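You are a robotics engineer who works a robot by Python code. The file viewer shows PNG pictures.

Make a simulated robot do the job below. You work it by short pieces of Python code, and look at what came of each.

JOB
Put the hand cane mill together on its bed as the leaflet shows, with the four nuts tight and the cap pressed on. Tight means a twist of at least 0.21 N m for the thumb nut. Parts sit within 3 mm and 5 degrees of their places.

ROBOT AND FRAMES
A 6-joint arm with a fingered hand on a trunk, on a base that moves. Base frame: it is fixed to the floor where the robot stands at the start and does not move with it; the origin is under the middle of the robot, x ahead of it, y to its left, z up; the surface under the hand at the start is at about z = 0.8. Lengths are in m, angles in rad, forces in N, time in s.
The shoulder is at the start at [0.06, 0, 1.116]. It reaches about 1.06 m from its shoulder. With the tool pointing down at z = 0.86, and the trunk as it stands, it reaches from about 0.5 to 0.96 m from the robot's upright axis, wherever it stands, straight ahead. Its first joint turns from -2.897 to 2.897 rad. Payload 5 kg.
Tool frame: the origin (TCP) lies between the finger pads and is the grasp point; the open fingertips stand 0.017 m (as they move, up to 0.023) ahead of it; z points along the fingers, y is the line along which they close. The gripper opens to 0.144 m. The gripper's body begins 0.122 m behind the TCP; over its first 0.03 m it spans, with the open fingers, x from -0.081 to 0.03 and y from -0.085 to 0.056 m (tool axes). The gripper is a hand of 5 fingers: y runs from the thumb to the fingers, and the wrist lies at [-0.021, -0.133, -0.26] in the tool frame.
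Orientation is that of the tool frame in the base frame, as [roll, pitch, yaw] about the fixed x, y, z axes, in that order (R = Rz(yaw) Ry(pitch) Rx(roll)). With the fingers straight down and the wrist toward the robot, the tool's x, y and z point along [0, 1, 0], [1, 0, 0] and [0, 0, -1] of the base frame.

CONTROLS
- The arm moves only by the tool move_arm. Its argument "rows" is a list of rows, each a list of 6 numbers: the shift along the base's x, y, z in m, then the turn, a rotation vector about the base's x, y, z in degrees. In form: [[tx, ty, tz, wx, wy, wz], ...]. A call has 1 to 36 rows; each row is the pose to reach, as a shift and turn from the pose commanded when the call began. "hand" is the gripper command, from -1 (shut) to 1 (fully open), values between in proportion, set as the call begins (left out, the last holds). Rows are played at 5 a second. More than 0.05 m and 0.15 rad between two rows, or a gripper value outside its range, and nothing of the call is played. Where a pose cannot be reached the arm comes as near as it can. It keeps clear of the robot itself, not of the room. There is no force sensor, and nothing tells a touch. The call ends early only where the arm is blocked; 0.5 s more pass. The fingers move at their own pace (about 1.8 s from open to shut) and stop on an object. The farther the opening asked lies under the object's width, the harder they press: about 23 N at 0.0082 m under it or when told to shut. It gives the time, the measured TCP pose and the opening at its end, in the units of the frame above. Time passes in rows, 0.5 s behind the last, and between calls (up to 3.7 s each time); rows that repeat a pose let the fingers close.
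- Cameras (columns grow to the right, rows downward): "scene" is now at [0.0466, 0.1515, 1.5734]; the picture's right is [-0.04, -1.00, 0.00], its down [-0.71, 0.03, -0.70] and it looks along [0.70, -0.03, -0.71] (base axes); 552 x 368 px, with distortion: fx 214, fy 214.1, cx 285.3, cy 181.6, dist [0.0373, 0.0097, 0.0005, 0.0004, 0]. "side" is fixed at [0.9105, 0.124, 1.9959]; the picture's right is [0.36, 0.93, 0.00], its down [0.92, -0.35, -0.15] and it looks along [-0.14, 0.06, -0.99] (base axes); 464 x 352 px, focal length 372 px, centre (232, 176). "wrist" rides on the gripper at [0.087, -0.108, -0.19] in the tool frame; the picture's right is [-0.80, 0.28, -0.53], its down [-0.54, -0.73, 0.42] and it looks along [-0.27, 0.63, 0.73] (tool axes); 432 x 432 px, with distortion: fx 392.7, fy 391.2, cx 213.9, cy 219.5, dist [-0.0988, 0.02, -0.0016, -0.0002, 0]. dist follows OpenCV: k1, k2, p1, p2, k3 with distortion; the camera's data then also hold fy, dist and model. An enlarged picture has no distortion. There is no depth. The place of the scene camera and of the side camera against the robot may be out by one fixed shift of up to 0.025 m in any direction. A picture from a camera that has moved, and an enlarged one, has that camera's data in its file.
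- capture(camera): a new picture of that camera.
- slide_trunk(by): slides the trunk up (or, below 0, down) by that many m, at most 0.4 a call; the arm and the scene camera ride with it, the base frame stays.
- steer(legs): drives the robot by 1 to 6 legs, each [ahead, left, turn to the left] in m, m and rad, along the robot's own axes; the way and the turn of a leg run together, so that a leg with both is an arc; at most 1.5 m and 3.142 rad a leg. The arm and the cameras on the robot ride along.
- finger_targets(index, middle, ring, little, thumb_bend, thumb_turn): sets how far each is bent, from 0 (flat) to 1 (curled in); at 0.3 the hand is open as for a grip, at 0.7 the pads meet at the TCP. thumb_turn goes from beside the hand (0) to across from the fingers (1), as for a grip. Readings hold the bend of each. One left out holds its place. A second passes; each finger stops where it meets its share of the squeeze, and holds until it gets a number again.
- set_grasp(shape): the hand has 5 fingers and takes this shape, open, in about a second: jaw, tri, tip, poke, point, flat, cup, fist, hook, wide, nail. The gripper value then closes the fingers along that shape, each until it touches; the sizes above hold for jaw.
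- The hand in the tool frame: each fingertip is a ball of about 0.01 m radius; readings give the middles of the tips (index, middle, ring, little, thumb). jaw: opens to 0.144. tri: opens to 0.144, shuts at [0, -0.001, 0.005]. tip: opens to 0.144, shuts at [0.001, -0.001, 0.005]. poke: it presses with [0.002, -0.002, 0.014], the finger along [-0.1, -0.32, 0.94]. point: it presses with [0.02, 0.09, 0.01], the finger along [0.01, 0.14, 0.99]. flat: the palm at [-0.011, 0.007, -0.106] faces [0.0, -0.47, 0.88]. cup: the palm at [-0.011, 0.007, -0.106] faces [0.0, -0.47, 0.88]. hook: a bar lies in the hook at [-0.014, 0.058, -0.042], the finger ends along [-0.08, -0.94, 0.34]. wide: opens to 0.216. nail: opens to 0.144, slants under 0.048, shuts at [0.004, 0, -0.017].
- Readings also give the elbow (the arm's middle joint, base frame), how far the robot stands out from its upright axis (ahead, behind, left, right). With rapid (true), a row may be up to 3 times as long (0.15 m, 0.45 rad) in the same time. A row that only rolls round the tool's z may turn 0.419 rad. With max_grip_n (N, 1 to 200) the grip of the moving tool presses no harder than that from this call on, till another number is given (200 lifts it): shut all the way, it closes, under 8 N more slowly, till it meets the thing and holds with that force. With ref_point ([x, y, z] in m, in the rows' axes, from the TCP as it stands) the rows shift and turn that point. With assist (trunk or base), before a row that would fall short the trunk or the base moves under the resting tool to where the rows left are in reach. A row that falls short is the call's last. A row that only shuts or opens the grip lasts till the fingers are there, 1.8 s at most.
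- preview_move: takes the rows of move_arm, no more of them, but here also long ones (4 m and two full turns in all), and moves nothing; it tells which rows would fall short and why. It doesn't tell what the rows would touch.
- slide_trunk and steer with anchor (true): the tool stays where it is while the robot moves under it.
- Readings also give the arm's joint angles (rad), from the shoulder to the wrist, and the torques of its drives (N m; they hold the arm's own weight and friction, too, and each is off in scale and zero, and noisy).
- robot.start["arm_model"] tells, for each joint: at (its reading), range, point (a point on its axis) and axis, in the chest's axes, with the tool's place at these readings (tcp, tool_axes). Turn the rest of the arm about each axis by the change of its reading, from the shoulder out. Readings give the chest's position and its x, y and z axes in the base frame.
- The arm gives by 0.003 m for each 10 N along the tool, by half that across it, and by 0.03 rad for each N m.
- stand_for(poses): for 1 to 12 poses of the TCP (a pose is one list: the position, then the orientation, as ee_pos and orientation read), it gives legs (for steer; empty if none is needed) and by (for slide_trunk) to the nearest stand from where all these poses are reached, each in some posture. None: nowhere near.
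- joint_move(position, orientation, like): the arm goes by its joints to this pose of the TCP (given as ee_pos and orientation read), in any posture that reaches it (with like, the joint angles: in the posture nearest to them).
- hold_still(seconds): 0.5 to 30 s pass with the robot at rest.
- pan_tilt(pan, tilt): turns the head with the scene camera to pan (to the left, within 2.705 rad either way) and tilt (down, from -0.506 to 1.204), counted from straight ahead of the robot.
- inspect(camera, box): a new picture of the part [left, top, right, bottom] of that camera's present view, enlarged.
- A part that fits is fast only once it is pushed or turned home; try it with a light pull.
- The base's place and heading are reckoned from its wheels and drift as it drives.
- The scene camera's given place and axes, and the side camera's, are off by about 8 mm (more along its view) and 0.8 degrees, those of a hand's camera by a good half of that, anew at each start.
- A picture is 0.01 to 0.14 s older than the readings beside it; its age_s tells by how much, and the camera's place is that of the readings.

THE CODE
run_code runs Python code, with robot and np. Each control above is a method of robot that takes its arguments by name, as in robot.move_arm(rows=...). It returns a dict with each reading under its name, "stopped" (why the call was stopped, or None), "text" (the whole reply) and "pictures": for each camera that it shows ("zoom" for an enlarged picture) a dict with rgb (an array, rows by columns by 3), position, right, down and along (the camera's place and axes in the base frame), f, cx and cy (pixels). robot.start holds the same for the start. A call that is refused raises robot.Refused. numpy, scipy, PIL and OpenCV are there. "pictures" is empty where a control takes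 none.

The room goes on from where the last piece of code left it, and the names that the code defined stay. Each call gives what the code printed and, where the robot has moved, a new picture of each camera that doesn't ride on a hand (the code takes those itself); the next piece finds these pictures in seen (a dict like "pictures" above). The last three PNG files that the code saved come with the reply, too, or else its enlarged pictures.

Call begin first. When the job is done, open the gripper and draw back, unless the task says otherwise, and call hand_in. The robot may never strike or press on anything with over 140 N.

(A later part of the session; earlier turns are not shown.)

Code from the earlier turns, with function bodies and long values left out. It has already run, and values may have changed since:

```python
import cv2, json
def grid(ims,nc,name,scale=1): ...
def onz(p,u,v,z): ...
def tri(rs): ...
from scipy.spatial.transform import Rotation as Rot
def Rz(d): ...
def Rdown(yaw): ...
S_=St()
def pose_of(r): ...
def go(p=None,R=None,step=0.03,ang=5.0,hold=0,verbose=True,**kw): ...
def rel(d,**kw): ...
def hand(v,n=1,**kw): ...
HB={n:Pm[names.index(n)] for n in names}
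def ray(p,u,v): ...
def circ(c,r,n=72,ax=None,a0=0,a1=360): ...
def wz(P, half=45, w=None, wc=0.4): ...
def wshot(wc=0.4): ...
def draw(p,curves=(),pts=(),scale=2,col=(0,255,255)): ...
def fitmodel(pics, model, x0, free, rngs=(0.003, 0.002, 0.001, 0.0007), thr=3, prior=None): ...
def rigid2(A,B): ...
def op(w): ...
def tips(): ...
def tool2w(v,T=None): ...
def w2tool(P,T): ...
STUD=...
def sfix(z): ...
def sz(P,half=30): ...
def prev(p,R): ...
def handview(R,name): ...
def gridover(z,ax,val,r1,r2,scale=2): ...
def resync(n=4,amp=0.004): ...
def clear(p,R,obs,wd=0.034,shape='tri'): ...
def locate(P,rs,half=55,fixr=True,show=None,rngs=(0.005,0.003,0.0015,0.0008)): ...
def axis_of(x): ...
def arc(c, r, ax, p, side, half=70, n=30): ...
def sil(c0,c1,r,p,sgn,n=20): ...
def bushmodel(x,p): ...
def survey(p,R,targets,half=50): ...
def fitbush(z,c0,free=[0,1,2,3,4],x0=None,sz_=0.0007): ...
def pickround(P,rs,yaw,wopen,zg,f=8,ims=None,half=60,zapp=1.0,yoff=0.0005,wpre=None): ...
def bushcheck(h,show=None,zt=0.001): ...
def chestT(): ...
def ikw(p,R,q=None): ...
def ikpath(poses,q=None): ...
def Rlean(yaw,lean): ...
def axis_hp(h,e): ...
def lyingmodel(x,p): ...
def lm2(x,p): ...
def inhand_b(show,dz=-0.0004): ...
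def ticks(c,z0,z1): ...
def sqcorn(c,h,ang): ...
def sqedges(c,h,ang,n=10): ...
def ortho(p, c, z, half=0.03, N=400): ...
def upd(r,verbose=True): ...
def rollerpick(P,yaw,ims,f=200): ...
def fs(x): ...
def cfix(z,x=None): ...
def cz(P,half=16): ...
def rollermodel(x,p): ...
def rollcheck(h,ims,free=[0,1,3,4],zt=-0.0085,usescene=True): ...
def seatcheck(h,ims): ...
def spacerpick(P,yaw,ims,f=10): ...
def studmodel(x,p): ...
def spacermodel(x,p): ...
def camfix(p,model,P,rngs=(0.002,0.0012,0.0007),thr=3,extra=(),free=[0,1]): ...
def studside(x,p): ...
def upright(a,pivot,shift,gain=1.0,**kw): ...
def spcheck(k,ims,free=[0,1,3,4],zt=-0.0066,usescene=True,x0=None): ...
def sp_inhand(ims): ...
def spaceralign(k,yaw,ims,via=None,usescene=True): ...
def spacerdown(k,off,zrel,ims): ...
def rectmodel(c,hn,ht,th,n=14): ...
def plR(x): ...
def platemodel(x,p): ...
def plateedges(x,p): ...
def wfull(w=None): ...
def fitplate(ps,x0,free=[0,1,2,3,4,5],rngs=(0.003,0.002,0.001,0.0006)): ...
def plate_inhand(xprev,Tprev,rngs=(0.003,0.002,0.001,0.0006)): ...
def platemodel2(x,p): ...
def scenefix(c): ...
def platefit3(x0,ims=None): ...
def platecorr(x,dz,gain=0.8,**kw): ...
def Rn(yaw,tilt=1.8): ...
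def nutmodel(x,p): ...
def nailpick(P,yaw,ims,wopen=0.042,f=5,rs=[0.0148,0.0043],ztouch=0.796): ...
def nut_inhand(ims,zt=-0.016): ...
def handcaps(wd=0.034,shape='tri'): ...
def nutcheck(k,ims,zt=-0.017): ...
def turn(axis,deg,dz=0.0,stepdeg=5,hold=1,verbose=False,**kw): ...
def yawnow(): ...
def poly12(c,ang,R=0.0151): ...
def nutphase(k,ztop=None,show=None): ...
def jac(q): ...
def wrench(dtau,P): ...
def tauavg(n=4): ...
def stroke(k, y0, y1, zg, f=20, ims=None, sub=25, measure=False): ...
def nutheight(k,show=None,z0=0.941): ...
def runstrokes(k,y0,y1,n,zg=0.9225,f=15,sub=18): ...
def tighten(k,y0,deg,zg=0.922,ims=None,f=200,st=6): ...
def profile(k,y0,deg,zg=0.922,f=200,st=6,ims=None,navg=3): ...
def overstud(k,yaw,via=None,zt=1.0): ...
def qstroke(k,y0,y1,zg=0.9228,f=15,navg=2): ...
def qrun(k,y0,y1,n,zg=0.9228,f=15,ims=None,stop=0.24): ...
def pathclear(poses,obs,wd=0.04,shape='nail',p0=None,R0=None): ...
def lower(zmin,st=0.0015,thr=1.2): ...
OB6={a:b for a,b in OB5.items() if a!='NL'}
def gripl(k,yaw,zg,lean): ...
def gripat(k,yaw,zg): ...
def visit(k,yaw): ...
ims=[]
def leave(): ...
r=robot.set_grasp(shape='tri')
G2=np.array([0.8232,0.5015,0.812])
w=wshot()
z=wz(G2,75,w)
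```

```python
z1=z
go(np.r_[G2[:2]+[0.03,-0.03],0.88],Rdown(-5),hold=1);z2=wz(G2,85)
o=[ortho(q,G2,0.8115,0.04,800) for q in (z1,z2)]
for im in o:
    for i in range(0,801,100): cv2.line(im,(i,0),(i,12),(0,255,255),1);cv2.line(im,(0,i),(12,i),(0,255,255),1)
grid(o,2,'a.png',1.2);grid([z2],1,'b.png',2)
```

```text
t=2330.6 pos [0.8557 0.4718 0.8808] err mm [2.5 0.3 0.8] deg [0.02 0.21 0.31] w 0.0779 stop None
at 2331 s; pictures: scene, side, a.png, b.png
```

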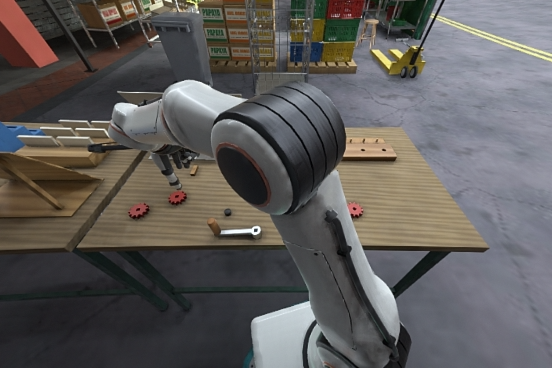

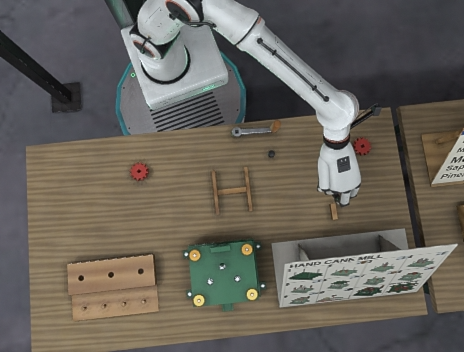

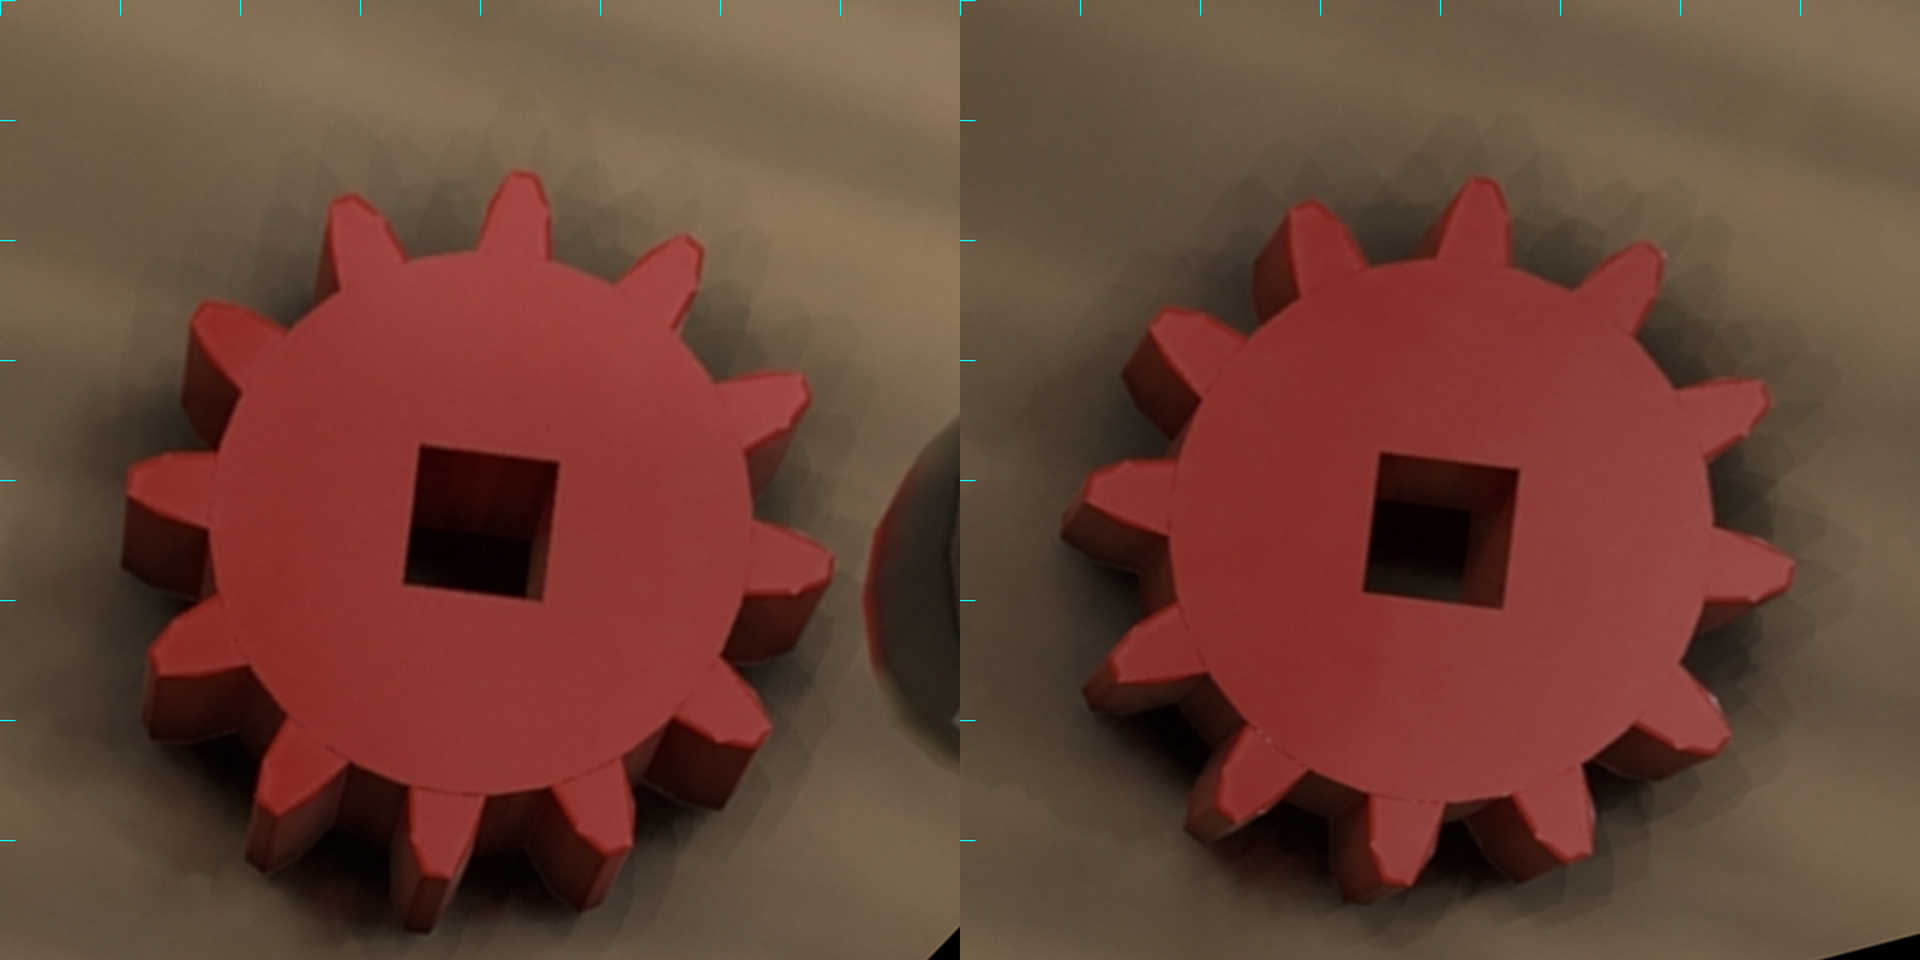

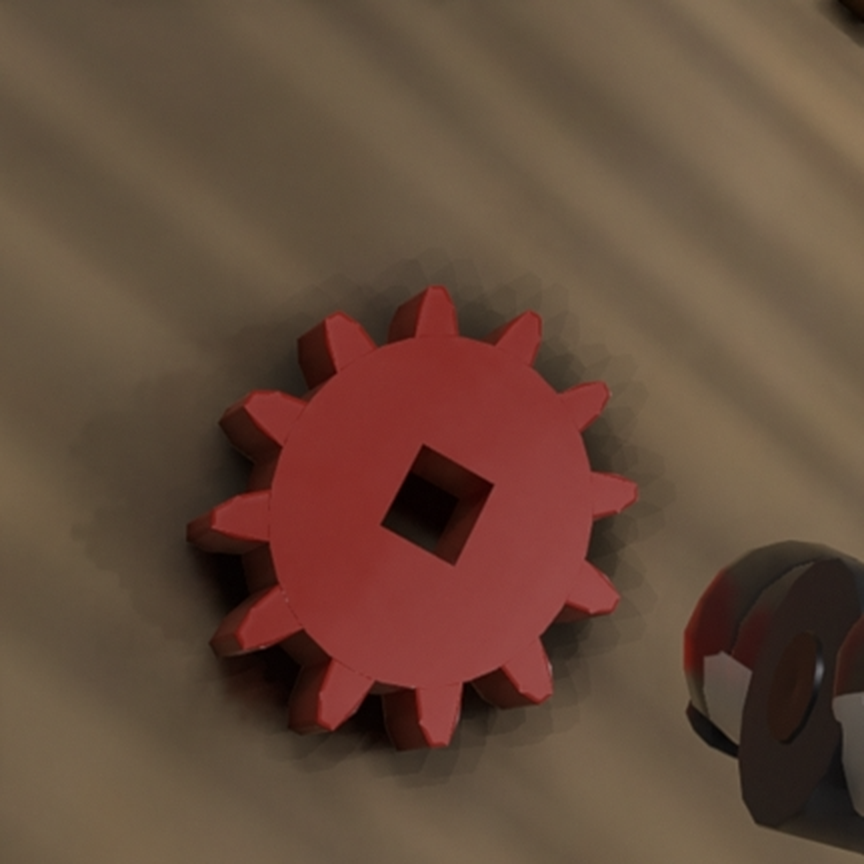

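```python
def gframe(x):
    a=axis_of(x);v=np.cross([0,0,1.],a);Q=Rot.from_rotvec(v).as_matrix()@Rz(np.degrees(x[5]));return Q
def gearmodel(x,p,bottom=False):
    # x: cx,cy,ztop,tiltx,tilty,ang(rad),thick,hole half,rtip
    Q=gframe(x);c=x[:3];out=[]
    L=lambda P:(np.array(P)@Q.T+c)
    for C,_ in sqedges([0,0,0],x[7],0,14): out.append((L(C),False))
    v=Q.T@(np.array(p['position'])-c);vd=np.arctan2(v[1],v[0])
    for i in range(12):
        Z=Rz(30*i)
        for s in (1,-1):
            out.append((L(np.linspace([0.0233,s*0.00297,0],[0.0262,s*0.00255,0],4)@Z.T),False))
        out.append((L(np.linspace([x[8],-0.0005,0],[x[8],0.0005,0],3)@Z.T),False))
        aa=np.radians(30*i+np.linspace(10,20,4));out.append((L(np.c_[0.0226*np.cos(aa),0.0226*np.sin(aa),0*aa]),False))
        if bottom and np.cos(np.radians(30*i)-vd)>0.6:
            out.append((L(np.linspace([x[8],-0.0005,-x[6]],[x[8],0.0005,-x[6]],4)@Z.T),False))
    return out
gb=lambda x,p:gearmodel(x,p,True)
x0=np.r_[G2[:2]+[-0.0035,0],0.8115,0,0,np.radians(-7),0.012,0.00585,0.0297]
for q in (z1,z2):
    x,e,n=fitmodel([q],gearmodel,x0,[0,1,5],rngs=(0.002,0.001))
    x,e,n=fitmodel([q],gb,x,[0,1,5,6,7,8],rngs=(0.0015,0.001,0.0005));print(np.round(x*1e3,2),np.degrees(x[5]),e,n)
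x,e,n=fitmodel([z1,z2],gb,x,[0,1,2,5,6,7,8],rngs=(0.001,0.0005));print(np.round(x*1e3,2),np.degrees(x[5]),e,n)
xx,e,n=fitmodel([z2],gearmodel,x,[0,1,2,3,4,5],rngs=(0.001,0.0005));print(np.round(xx*1e3,2),np.degrees(xx[3:6]),e,n)
grid([draw(q,[C for C,_ in gb(x,q)]) for q in (z1,z2)],2,'a.png',1);XG2=x
```

```text
[ 819.61  501.41  811.5     0.      0.   -123.73   13.97    5.85   29.62] -7.089304805588466 0.05083784850650151 238
[ 818.99  501.39  811.5     0.      0.   -123.08   14.59    5.88   29.58] -7.051778103073944 0.06407084591165219 243
[ 818.5   501.92  813.69    0.      0.   -123.03   14.84    5.83   29.33] -7.049385510127204 0.1096359078410146 466
[ 818.57  501.88  813.21   -2.43   -5.43 -122.22   14.84    5.83   29.33] [-0.1393 -0.3112 -7.0029] 0.04240376006653312 227
at 2331 s; pictures: a.png
```

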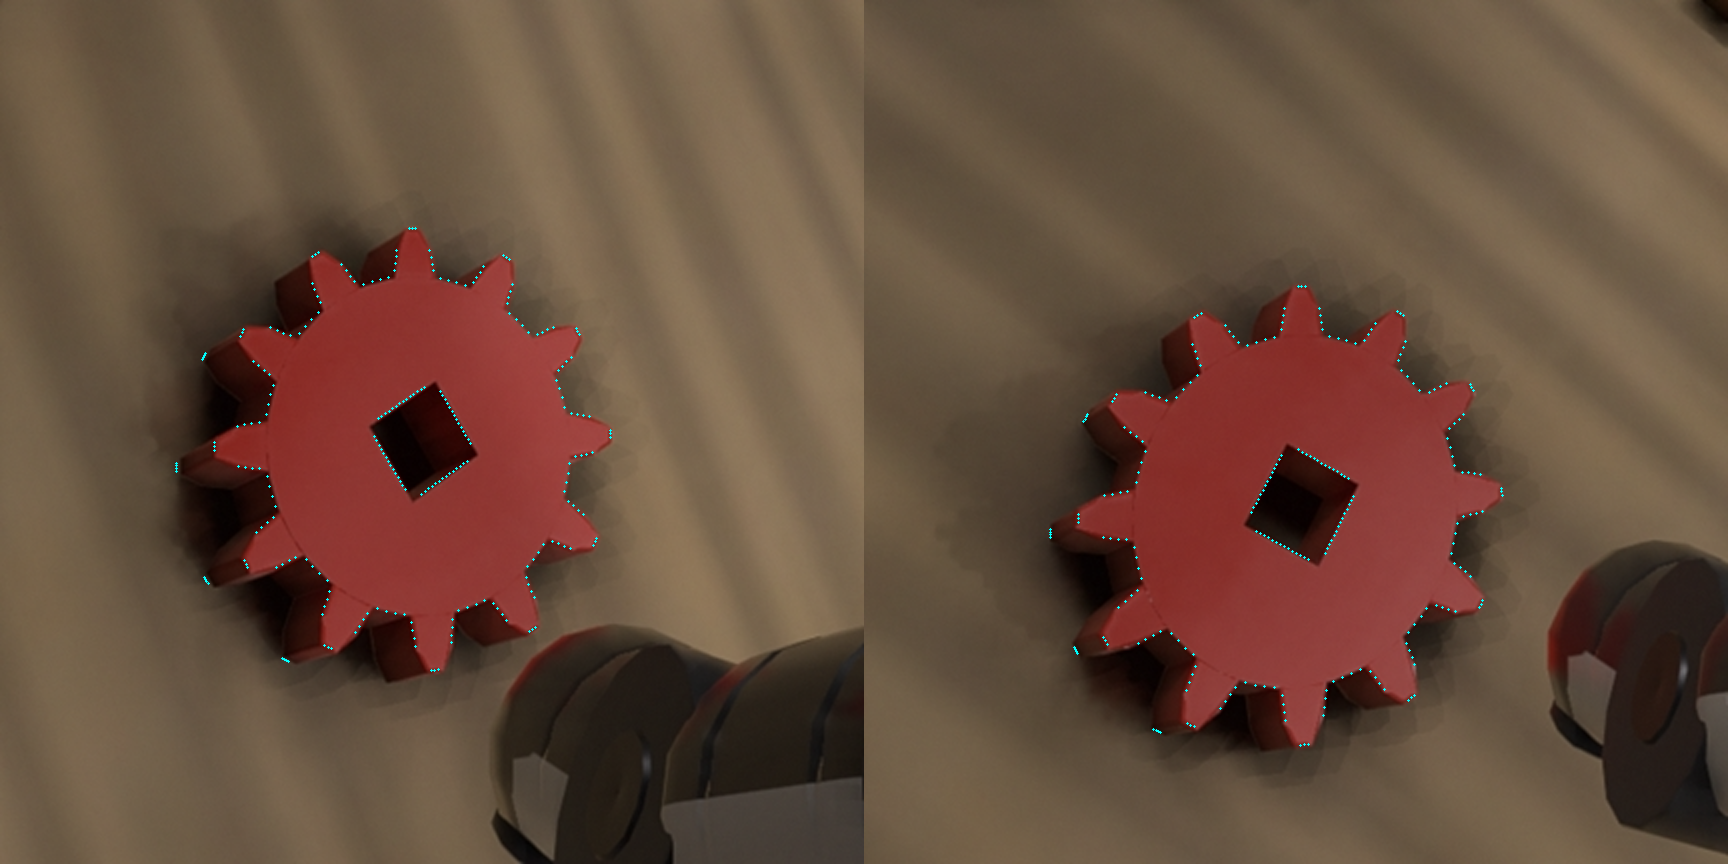

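```python
SH={'N':np.array(HB['bN'][:2]),'L':np.array(HB['bL'][:2]),'R':np.array(HB['bR'][:2])}
def gobs(placed,target):
    o={a:b for a,b in OB6.items() if a not in ('sL','sR')}
    for g in 'LR':
        if g!=target: o['s'+g]=(SH[g][0],SH[g][1],0.943,0.008)
    for g in placed: o['g'+g]=(SH[g][0],SH[g][1],0.9405,0.0295)
    return o
for tg,placed,ys in (('N','',range(-90,91,30)),('N','LR',range(-90,91,30)),('L','',range(-75,91,30)),('L','N',range(-75,91,30)),('R','N',range(-75,91,30)),('R','NL',range(-75,91,30))):
    print(tg,'after',placed)
    for y in ys:
        res=[clear(np.r_[SH[tg],z],Rdown(y),gobs(placed,tg),0.066,'tri') for z in (0.9455,0.952,0.958)]
        q,e=ikw(np.r_[SH[tg],0.99 if tg!='N' else 1.01],Rdown(y),np.array([0,0.4,0,1.4,np.clip(y/60,-1,0.2),1,-y/40]))
        print('   ',y,[(round(float(c[0])*1e3),c[1]) for c in res],'q4 %.2f'%q[3],round(e,3))
```

```text
N after 
    -90 [(-5, 'sR'), (-3, 'sR'), (1, 'sR')] q4 0.62 0.0
    -60 [(-6, 'sR'), (-3, 'sR'), (2, 'sR')] q4 1.10 0.0
    -30 [(-13, 'tab5'), (-6, 'tab5'), (0, 'tab5')] q4 1.31 0.0
    0 [(-13, 'tab2'), (-6, 'tab1'), (0, 'tab1')] q4 1.32 0.0
    30 [(-6, 'sL'), (-3, 'sL'), (2, 'sL')] q4 1.14 0.0
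    60 [(-5, 'sL'), (-3, 'sL'), (1, 'sL')] q4 0.70 0.0
    90 [(7, 'NL'), (8, 'sR'), (11, 'sR')] q4 0.21 0.031
N after LR
    -90 [(-26, 'gR'), (-5, 'gR'), (1, 'sR')] q4 0.62 0.0
    -60 [(-24, 'gR'), (-5, 'gR'), (1, 'gR')] q4 1.10 0.0
    -30 [(-26, 'gR'), (-6, 'tab5'), (0, 'tab5')] q4 1.31 0.0
    0 [(-26, 'gL'), (-6, 'tab1'), (0, 'tab1')] q4 1.32 0.0
    30 [(-24, 'gL'), (-5, 'gL'), (1, 'gL')] q4 1.14 0.0
    60 [(-26, 'gL'), (-5, 'gL'), (1, 'sL')] q4 0.70 0.0
    90 [(-10, 'gR'), (-4, 'gR'), (2, 'gR')] q4 0.21 0.031
L after 
    -75 [(-1, 'pin'), (4, 'pin'), (10, 'pin')] q4 0.55 0.0
    -45 [(6, 'pin'), (11, 'pin'), (16, 'NL')] q4 1.04 0.0
    -15 [(-4, 'FL'), (-3, 'FL'), (2, 'FL')] q4 1.18 0.0
    15 [(-13, 'FL'), (-6, 'FL'), (-4, 'sN')] q4 1.10 0.0
    45 [(-16, 'FL'), (-7, 'sN'), (-6, 'sN')] q4 0.74 0.0
    75 [(7, 'FL'), (7, 'FL'), (10, 'FL')] q4 0.21 0.027
L after N
    -75 [(-1, 'pin'), (4, 'pin'), (10, 'pin')] q4 0.55 0.0
    -45 [(6, 'pin'), (11, 'pin'), (16, 'NL')] q4 1.04 0.0
    -15 [(-4, 'FL'), (-3, 'FL'), (2, 'FL')] q4 1.18 0.0
    15 [(-13, 'FL'), (-6, 'FL'), (-4, 'sN')] q4 1.10 0.0
    45 [(-16, 'FL'), (-7, 'sN'), (-6, 'sN')] q4 0.74 0.0
    75 [(-2, 'gN'), (0, 'gN'), (5, 'gN')] q4 0.21 0.027
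R after N
    -75 [(-14, 'FR'), (-6, 'FR'), (-4, 'sN')] q4 0.81 0.0
    -45 [(-15, 'FR'), (-7, 'sN'), (-6, 'sN')] q4 1.15 0.0
    -15 [(-5, 'FR'), (-3, 'FR'), (2, 'FR')] q4 1.25 0.0
    15 [(11, 'NR'), (13, 'NR'), (16, 'NR')] q4 1.13 0.0
    45 [(8, 'gN'), (9, 'gN'), (12, 'gN')] q4 0.74 0.0
    75 [(-15, 'gN'), (-5, 'gN'), (1, 'gN')] q4 0.21 0.028
R after NL
    -75 [(-14, 'FR'), (-6, 'FR'), (-4, 'sN')] q4 0.81 0.0
    -45 [(-15, 'FR'), (-7, 'sN'), (-6, 'sN')] q4 1.15 0.0
    -15 [(-5, 'FR'), (-3, 'FR'), (2, 'FR')] q4 1.25 0.0
    15 [(11, 'NR'), (13, 'gL'), (16, 'gL')] q4 1.13 0.0
    45 [(-7, 'gL'), (-3, 'gL'), (2, 'gL')] q4 0.74 0.0
    75 [(-15, 'gN'), (-5, 'gN'), (1, 'gN')] q4 0.21 0.028
at 2331 s; pictures: none, as the robot has not moved
```

```python
GP=[0.0145,0.0058,0.02935]
def gearmodel(x,p,bottom=False):
    Q=gframe(x);c=x[:3];out=[]
    L=lambda P:(np.array(P)@Q.T+c)
    for C,_ in sqedges([0,0,0],x[7],0,14): out.append((L(C),False))
    v=Q.T@(np.array(p['position'])-c);vd=np.arctan2(v[1],v[0])
    for i in range(12):
        Z=Rz(30*i)
        for s in (1,-1):
            out.append((L(np.linspace([0.0231,s*0.00295,0],[0.026,s*0.00253,0],4)@Z.T),False))
        out.append((L(np.linspace([x[8],-0.0005,0],[x[8],0.0005,0],3)@Z.T),False))
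        aa=np.radians(30*i+np.linspace(10,20,4));out.append((L(np.c_[0.0224*np.cos(aa),0.0224*np.sin(aa),0*aa]),False))
        if bottom and np.cos(np.radians(30*i)-vd)>0.6:
            out.append((L(np.linspace([x[8],-0.0005,-x[6]],[x[8],0.0005,-x[6]],4)@Z.T),False))
    return out
def gearfit(x0,ims=None,free=[0,1,2,3,4,5],half=95,rngs=(0.002,0.0012,0.0007,0.0005),scale=2):
    z=wz(x0[:3],half);x=np.array(x0)
    x,e,n=fitmodel([z],gearmodel,x,[0,1,5],rngs=rngs[:2])
    x,e,n=fitmodel([z],gearmodel,x,free,rngs=rngs[1:])
    if ims is not None: ims.append(draw(z,[C for C,_ in gearmodel(x,z,True)],scale=scale))
    print('gear',np.round(x[:3],4),'tilt',np.round(np.degrees(x[3:5]),1),'ang %.1f'%np.degrees(x[5]),'res %.3f'%e,n,'in tool',np.round(w2tool(x[:3],z['tool'])*1e3,1))
    return x,z
def Rg(yaw,tx=-1.5): return Rdown(yaw)@Rot.from_euler('x',tx,degrees=True).as_matrix()
print(Rg(0)@[0,-0.037,0.0042],Rg(0)@[0,0.037,0.006])
def geardown(x,yaw,ims,wopen=0.07):
    R=Rg(yaw);gc=np.array([0,-0.001,0.005])
    go(np.r_[x[:2],0.88]-R@gc,R,hand=op(wopen),verbose=False)
    go(np.r_[x[:2],0.835]-R@gc,step=0.015,hold=1,verbose=False)
    x1,_=gearfit(x,None,[0,1,5]);assert np.linalg.norm(x1[:2]-x[:2])<0.004
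    e=np.array(S_.r['ee_pos'])-S_.p
    go(np.r_[x1[:2],0.817]-R@gc,step=0.006,hold=1)
    x2,_=gearfit(x1,ims,[0,1,5]);assert np.linalg.norm(x2[:2]-x1[:2])<0.003
    lower(0.8155,0.001,0.9)
    return x2
ims=[];x=np.r_[0.8186,0.5019,0.8137,0,0,np.radians(-7),GP];XG=geardown(x,38,ims);ims.append(cz(XG[:3],14));grid(ims,2,'a.png',1)
```

```text
[-0.0369  0.     -0.0052] [ 0.0371  0.     -0.005 ]
gear [0.819  0.5019 0.8137] tilt [0. 0.] ang -7.1 res 0.077 219 in tool [ 0.2 -1.5 26.5]
t=2335.8 pos [0.8201 0.5019 0.8237] err mm [ 0.4 -0.5  1.7] deg [-0.18  0.05 -0.  ] w 0.0695 stop None
gear [0.8182 0.5014 0.8137] tilt [0. 0.] ang -7.2 res 0.060 217 in tool [ 0.6 -2.1  9.1]
[(0.821, 0.8219, 0.2, 0.2), (0.82, 0.8198, 0.5, -0.3), (0.819, 0.8198, -0.1, 0.3), (0.818, 0.8185, 1.1, -0.3), (0.817, 0.8183, 2.4, 0.8)]
at 2339 s; pictures: scene, side, a.png
```

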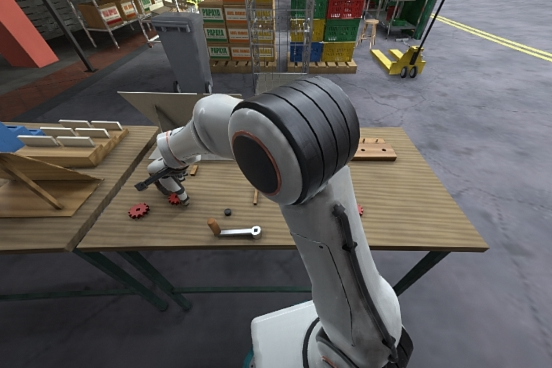

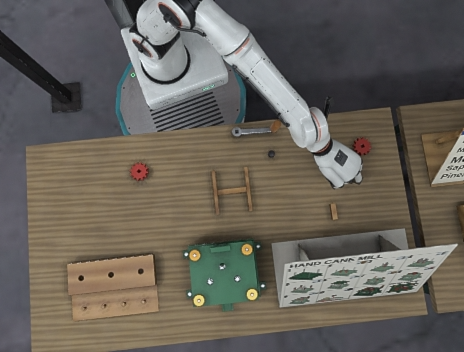

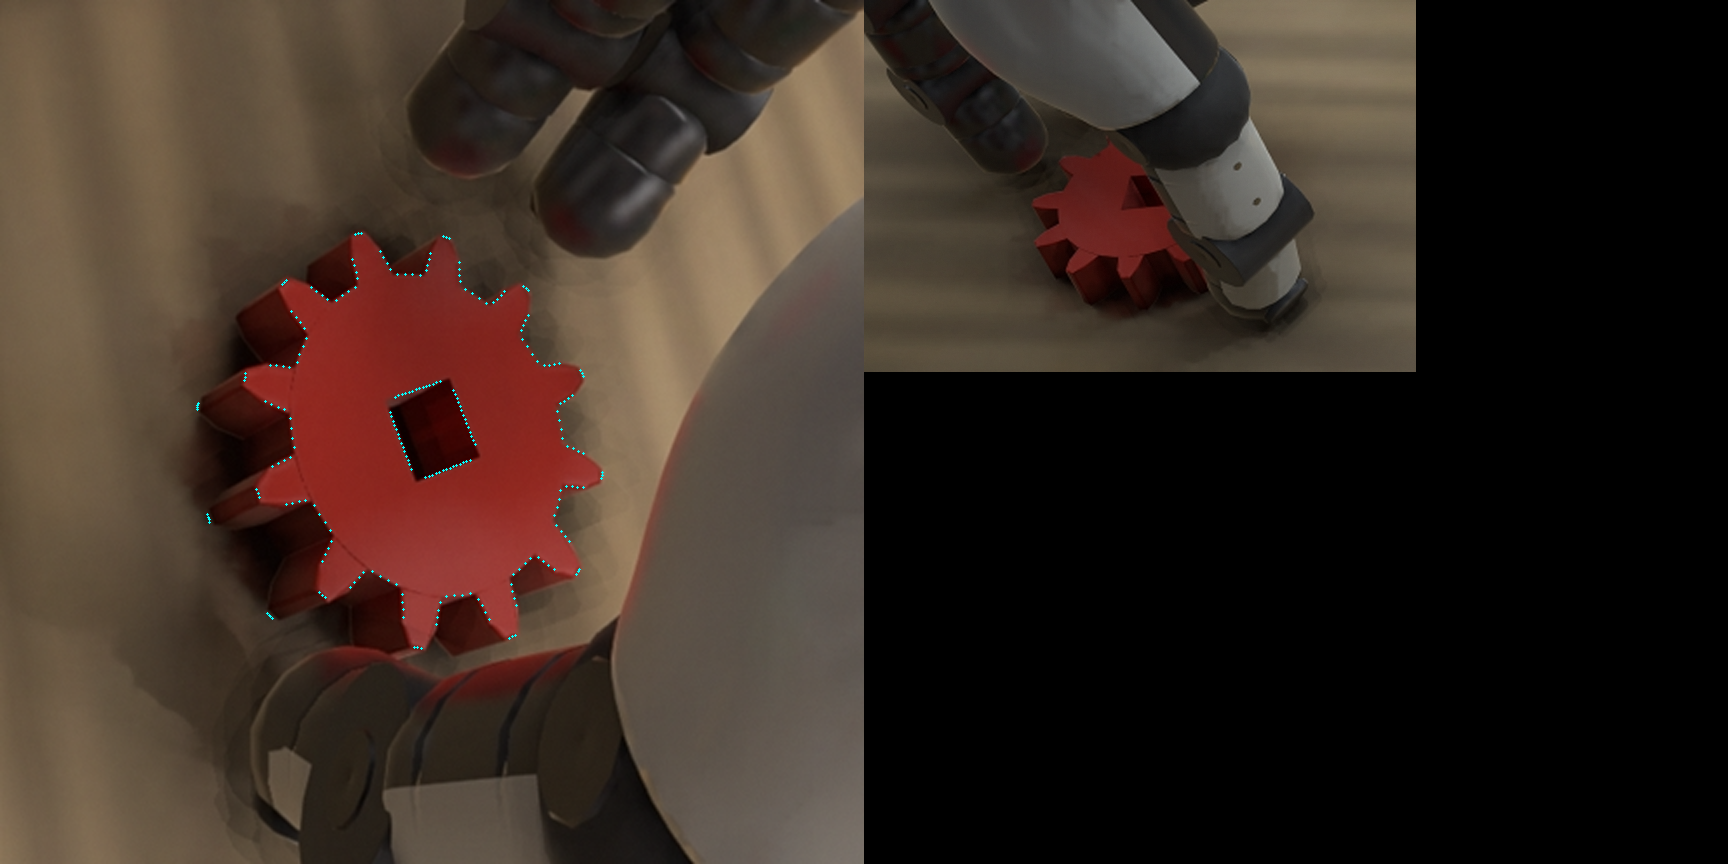

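```python
rel([0,0,0.0007],verbose=False)
hand(-1,n=3,max_grip_n=7);print(S_.r['fingertips'])
ims=[];x1,z=gearfit(XG,None)
rel([0,0,0.02],step=0.004,hold=1)
x=x1.copy();x[2]+=0.0195;x2,z=gearfit(x,ims);ims.append(cz(x2[:3],14));grid(ims,2,'a.png',1);print(S_.r['fingertips'])
```

```text
t=2341.4 pos [0.8193 0.5004 0.8182] err mm [-0.4 -2.   0.5] deg [-0.07  0.28 -0.  ] w 0.0498 stop None
[[0.0129, 0.0326, 0.0049], [-0.0121, 0.0342, 0.0046], [-0.0345, -0.0086, -0.0912], [-0.0521, -0.0085, -0.0984], [-0.0001, -0.0363, 0.0042]]
gear [0.8173 0.5006 0.8145] tilt [ 0.  -0.1] ang -7.7 res 0.042 198 in tool [ 0.7 -2.2  3.5]
t=2343.0 pos [0.8209 0.5025 0.8391] err mm [1.2 0.1 1.4] deg [-0.14  0.08 -0.  ] w 0.0493 stop None
gear [0.8182 0.5015 0.8347] tilt [-0.  -0.2] ang -7.5 res 0.053 195 in tool [ 0.6 -2.1  3.7]
[[0.0129, 0.0326, 0.0049], [-0.0121, 0.0342, 0.0046], [-0.0352, -0.0054, -0.0931], [-0.0526, -0.0082, -0.0997], [-0.0001, -0.0363, 0.0042]]
at 2343 s; pictures: scene, side, a.png
```

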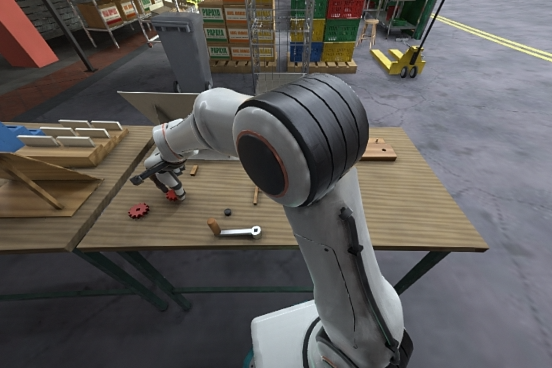

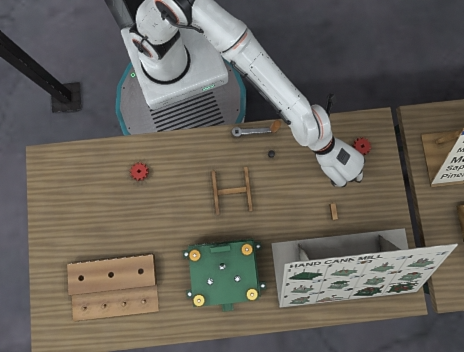

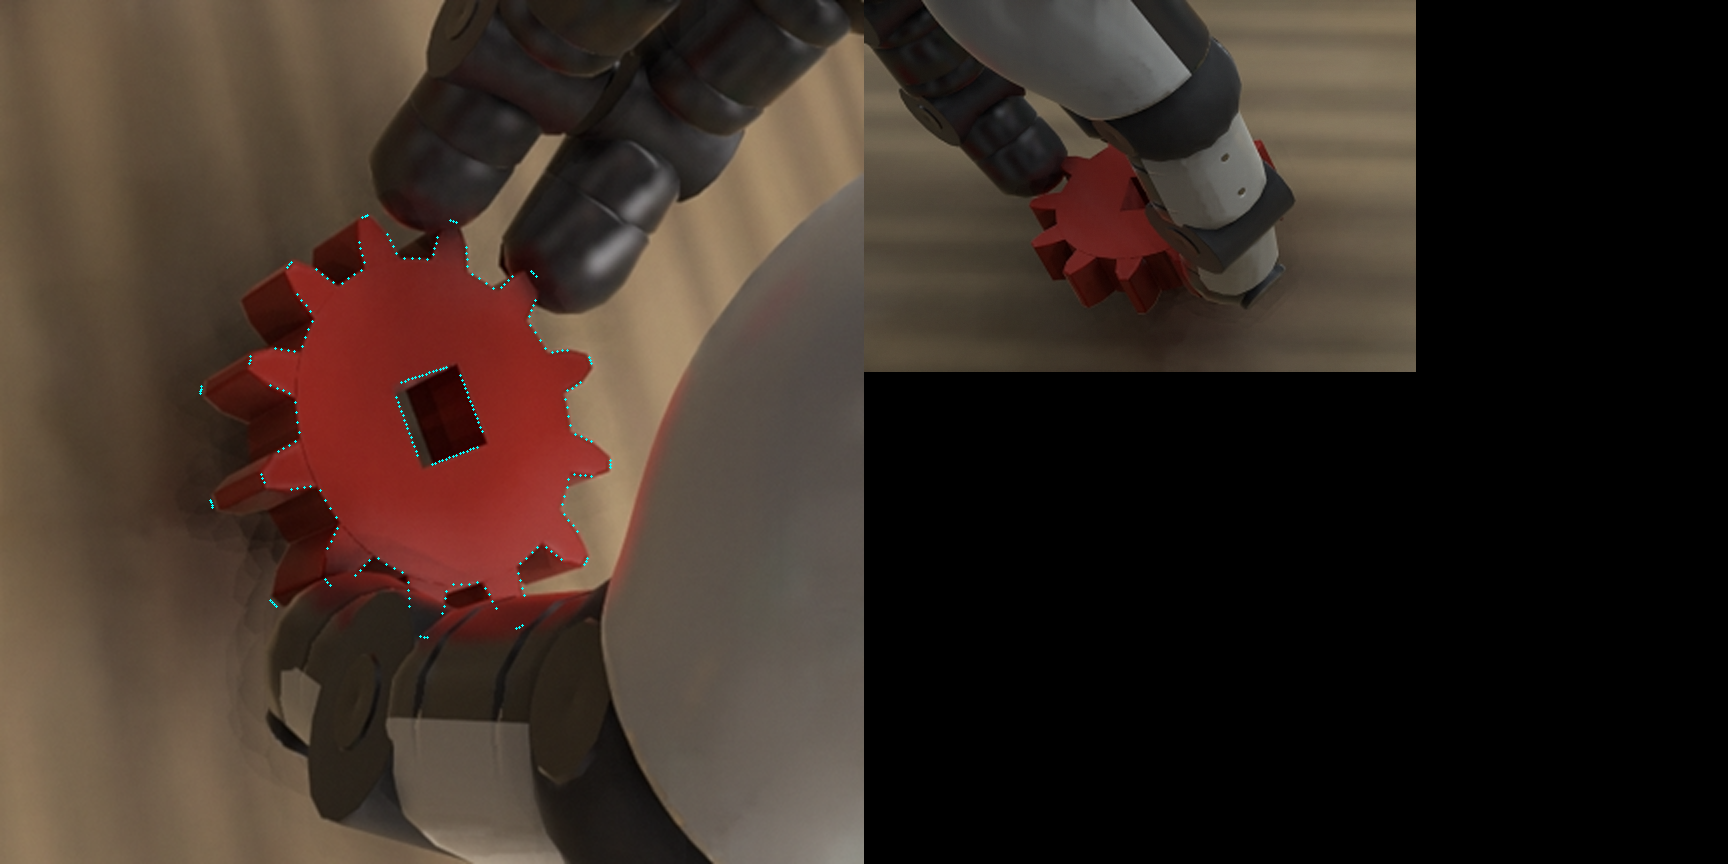

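```python
def inhand(x,z):
    p,R=z['tool'];return R.T@(x[:3]-p),R.T@gframe(x)
GH=inhand(x2,z)
def toolfor(GH,c,ang):  # tool pose that puts the gear's top centre at c, level, hole angle ang
    R=Rz(ang)@GH[1].T;return np.array(c)-R@GH[0],R
def gearnow(GH):
    p,R=pose_of(S_.r);Q=R@GH[1];return np.r_[p+R@GH[0],Q[0,2],Q[1,2],np.arctan2(Q[1,0],Q[0,0]),GP]
go(np.r_[S_.p[:2],0.90],step=0.012,verbose=False)
path=[([0.80,0.40,1.02],S_.R),toolfor(GH,[0.86,0.10,1.03],-15),toolfor(GH,np.r_[SH['N']+[0.02,-0.04],1.02],-15)]
ikpath(path);pathclear(path,OB6,0.055,'tri')
for p,R_ in path: go(p,R_,step=0.02,hold=1,verbose=False)
x,z=gearfit(gearnow(GH))
w=wshot();zN=wz(np.r_[SH['N'],0.958],42,w);zL=wz(np.r_[SH['L'],0.936],25,w)
grid([w,draw(zN,[sqcorn(np.r_[SH['N'],h],0.0055,-15) for h in (0.93,0.94,0.95,0.967)]+[circ(np.r_[SH['N'],0.981],0.004,12)],scale=2)],2,'a.png',1)
```

```text
[0.8  0.4  1.02] q [-0.38  0.03  0.    1.71  0.02  0.89 -0.64] err 0.0000 min|q6| 0.62
[0.862  0.1005 1.0337] q [ 0.23  0.12  0.    1.58  0.21  1.17 -1.27] err 0.0000 min|q6| 0.90
[0.996  0.0311 1.0237] q [ 0.29  0.59  0.    0.94  0.13  1.37 -1.31] err 0.0000 min|q6| 1.19
[0.8  0.4  1.02] clear 160.7 mm lf13 [-0.065  0.035 -0.118]
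[0.862 0.1   1.034] clear 76.8 mm pin [-0.013  0.056 -0.004]
[0.996 0.031 1.024] clear 30.6 mm pin [0.012 0.038 0.005]
gear [0.9944 0.0301 1.0196] tilt [1.1 0.6] ang -15.1 res 0.060 198 in tool [ 0.5 -1.9  3.9]
at 2353 s; pictures: scene, side, a.png
```

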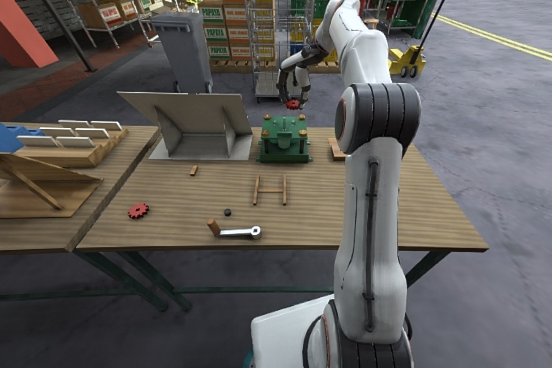

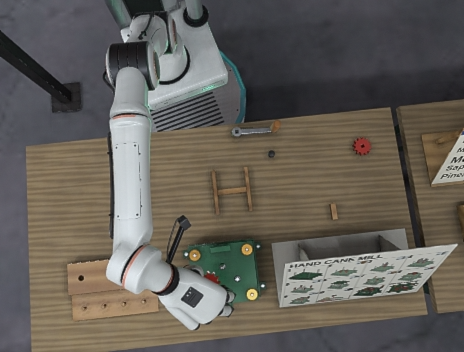

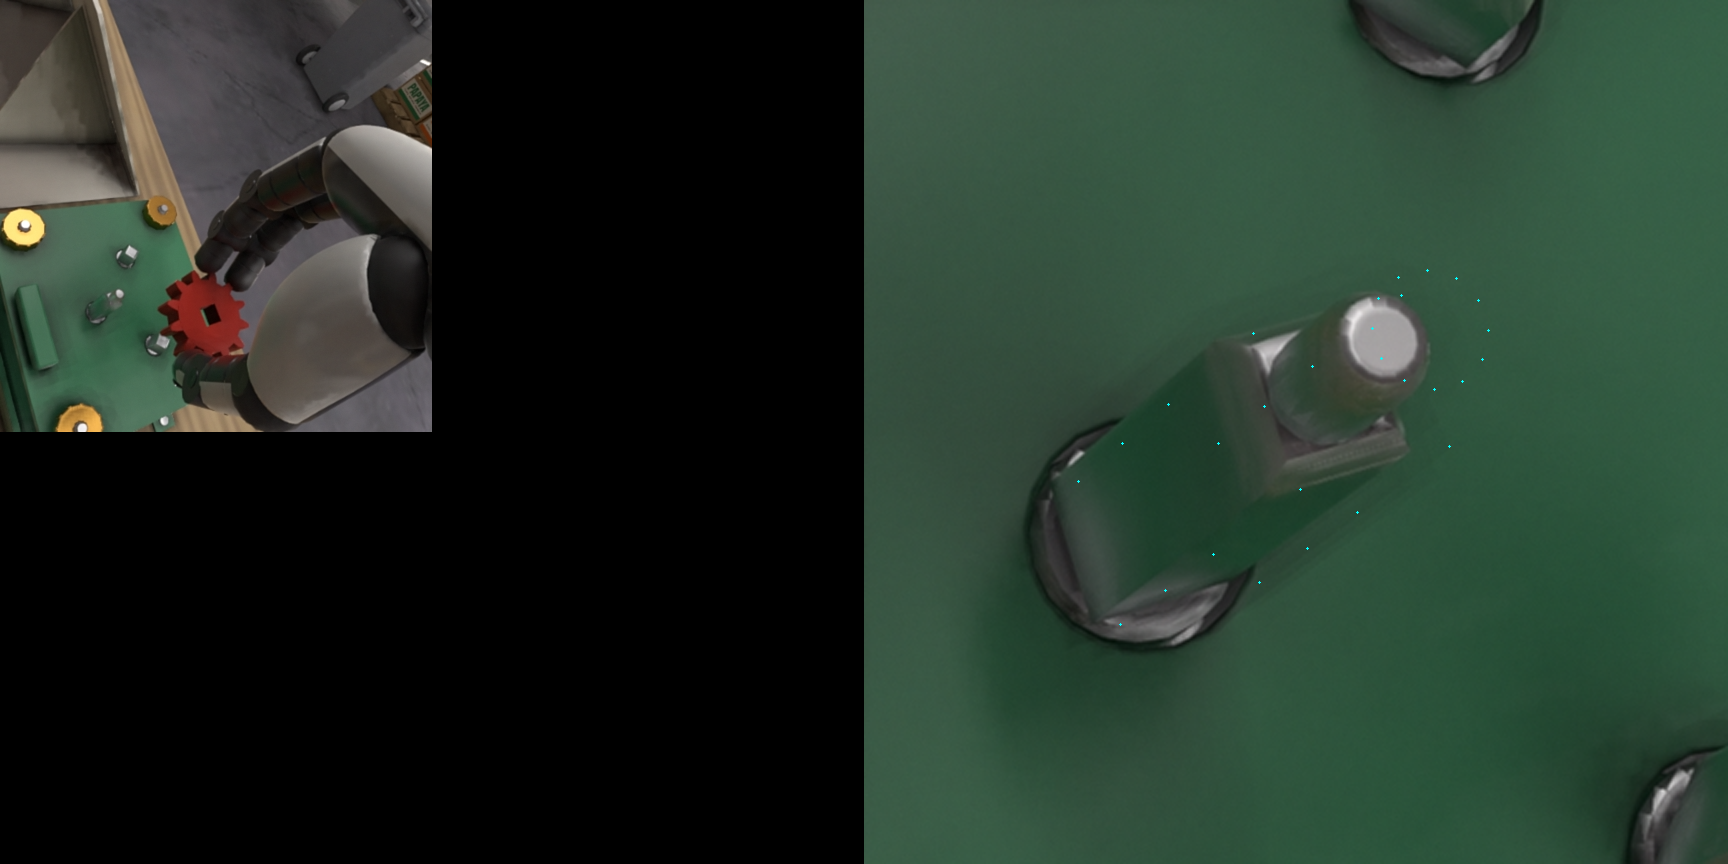

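```python
c=cz(np.r_[SH['N'],0.955],14);s_=sz(np.r_[SH['N'],0.955],22)
mod=[sqcorn(np.r_[SH['N'],h],0.0055,-15) for h in (0.926,0.967)]+[circ(np.r_[SH['N'],0.981],0.004,12)]+[sqcorn(np.r_[SH[g],h],0.0055,30) for g in 'LR' for h in (0.926,0.943)]
grid([draw(c,mod),draw(s_,mod)],2,'a.png',0.9)
```

```text
at 2353 s; pictures: a.png
```

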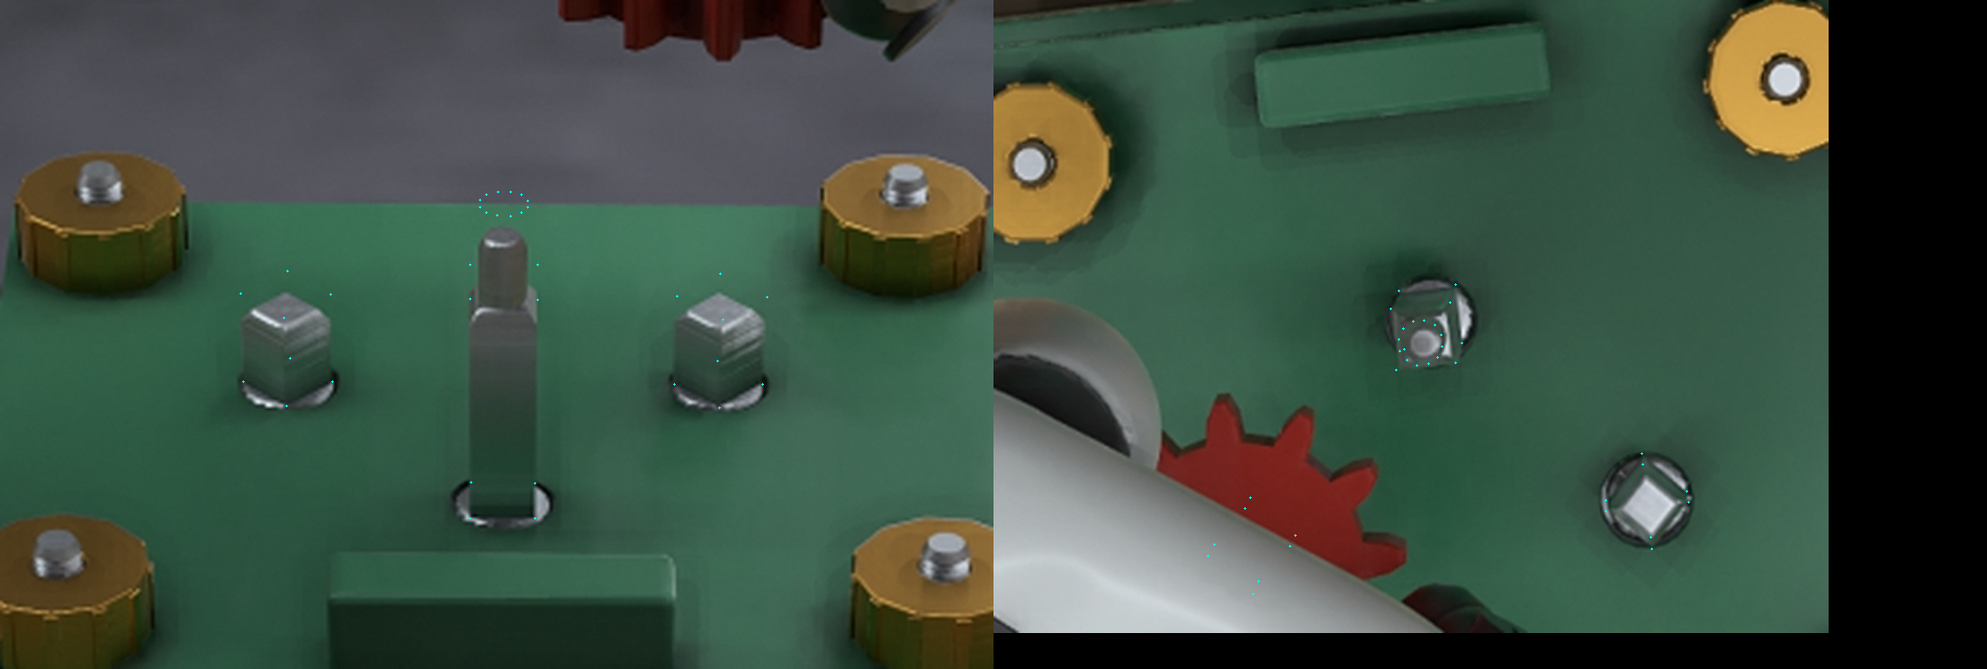

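```python
def px(u,v,sc,ox=0): return ((u-ox)/sc+0.5)/2-0.5,(v/sc+0.5)/2-0.5
rs=[ray(zN,*px(1384,340,1,864)),ray(c,*px(503,237,0.9)),ray(s_,*px(1422,343,0.9,993.6))]
PIN,res=tri(rs);print(PIN,res,[onz(zN,*px(1384,340,1,864),PIN[2]),onz(s_,*px(1422,343,0.9,993.6),PIN[2])])
zL=wz(np.r_[SH['L'],0.936],25,w)
def topsq(x,p): return sqedges(x[:3],x[4],np.degrees(x[3]),10)
xL,e,n=fitmodel([s_],topsq,np.r_[SH['L'],0.9405,np.radians(30),0.0038],[0,1,3,4],rngs=(0.001,0.0007,0.0005));print(xL,np.degrees(xL[3]),e)
xL2,e,n=fitmodel([zL,s_,c],topsq,xL,[0,1,2,3,4],rngs=(0.0015,0.001,0.0007,0.0005));print(xL2,np.degrees(xL2[3]),e)
o=[ortho(zN,SH['N'],h,0.012,600) for h in (0.926,0.9625)]+[ortho(s_,SH['N'],0.9625,0.012,600)]
for im in o:
    K=sqcorn([0,0,0],0.0055,-15);U=np.c_[300-K[:,1]*25000,300-K[:,0]*25000].astype(np.int32);cv2.polylines(im,[U],True,(0,255,255),1)
grid(o,3,'a.png',1);grid([draw(q,[C for C,_ in topsq(xL2,q)]) for q in (zL,s_)],2,'b.png',1)
```

```text
[0.9741 0.071  0.975 ] [0.0009332175779528113, 0.00035905153229731765, 0.0006476364735006156] [array([0.9738, 0.0719, 0.975 ]), array([0.9745, 0.0705, 0.975 ])]
[1.0203 0.0975 0.9405 0.5176 0.0036] 29.65617919906086 0.012354380828539166
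[1.0204 0.0975 0.9398 0.509  0.0037] 29.161386879761828 0.06669333302753402
at 2353 s; pictures: a.png, b.png
```

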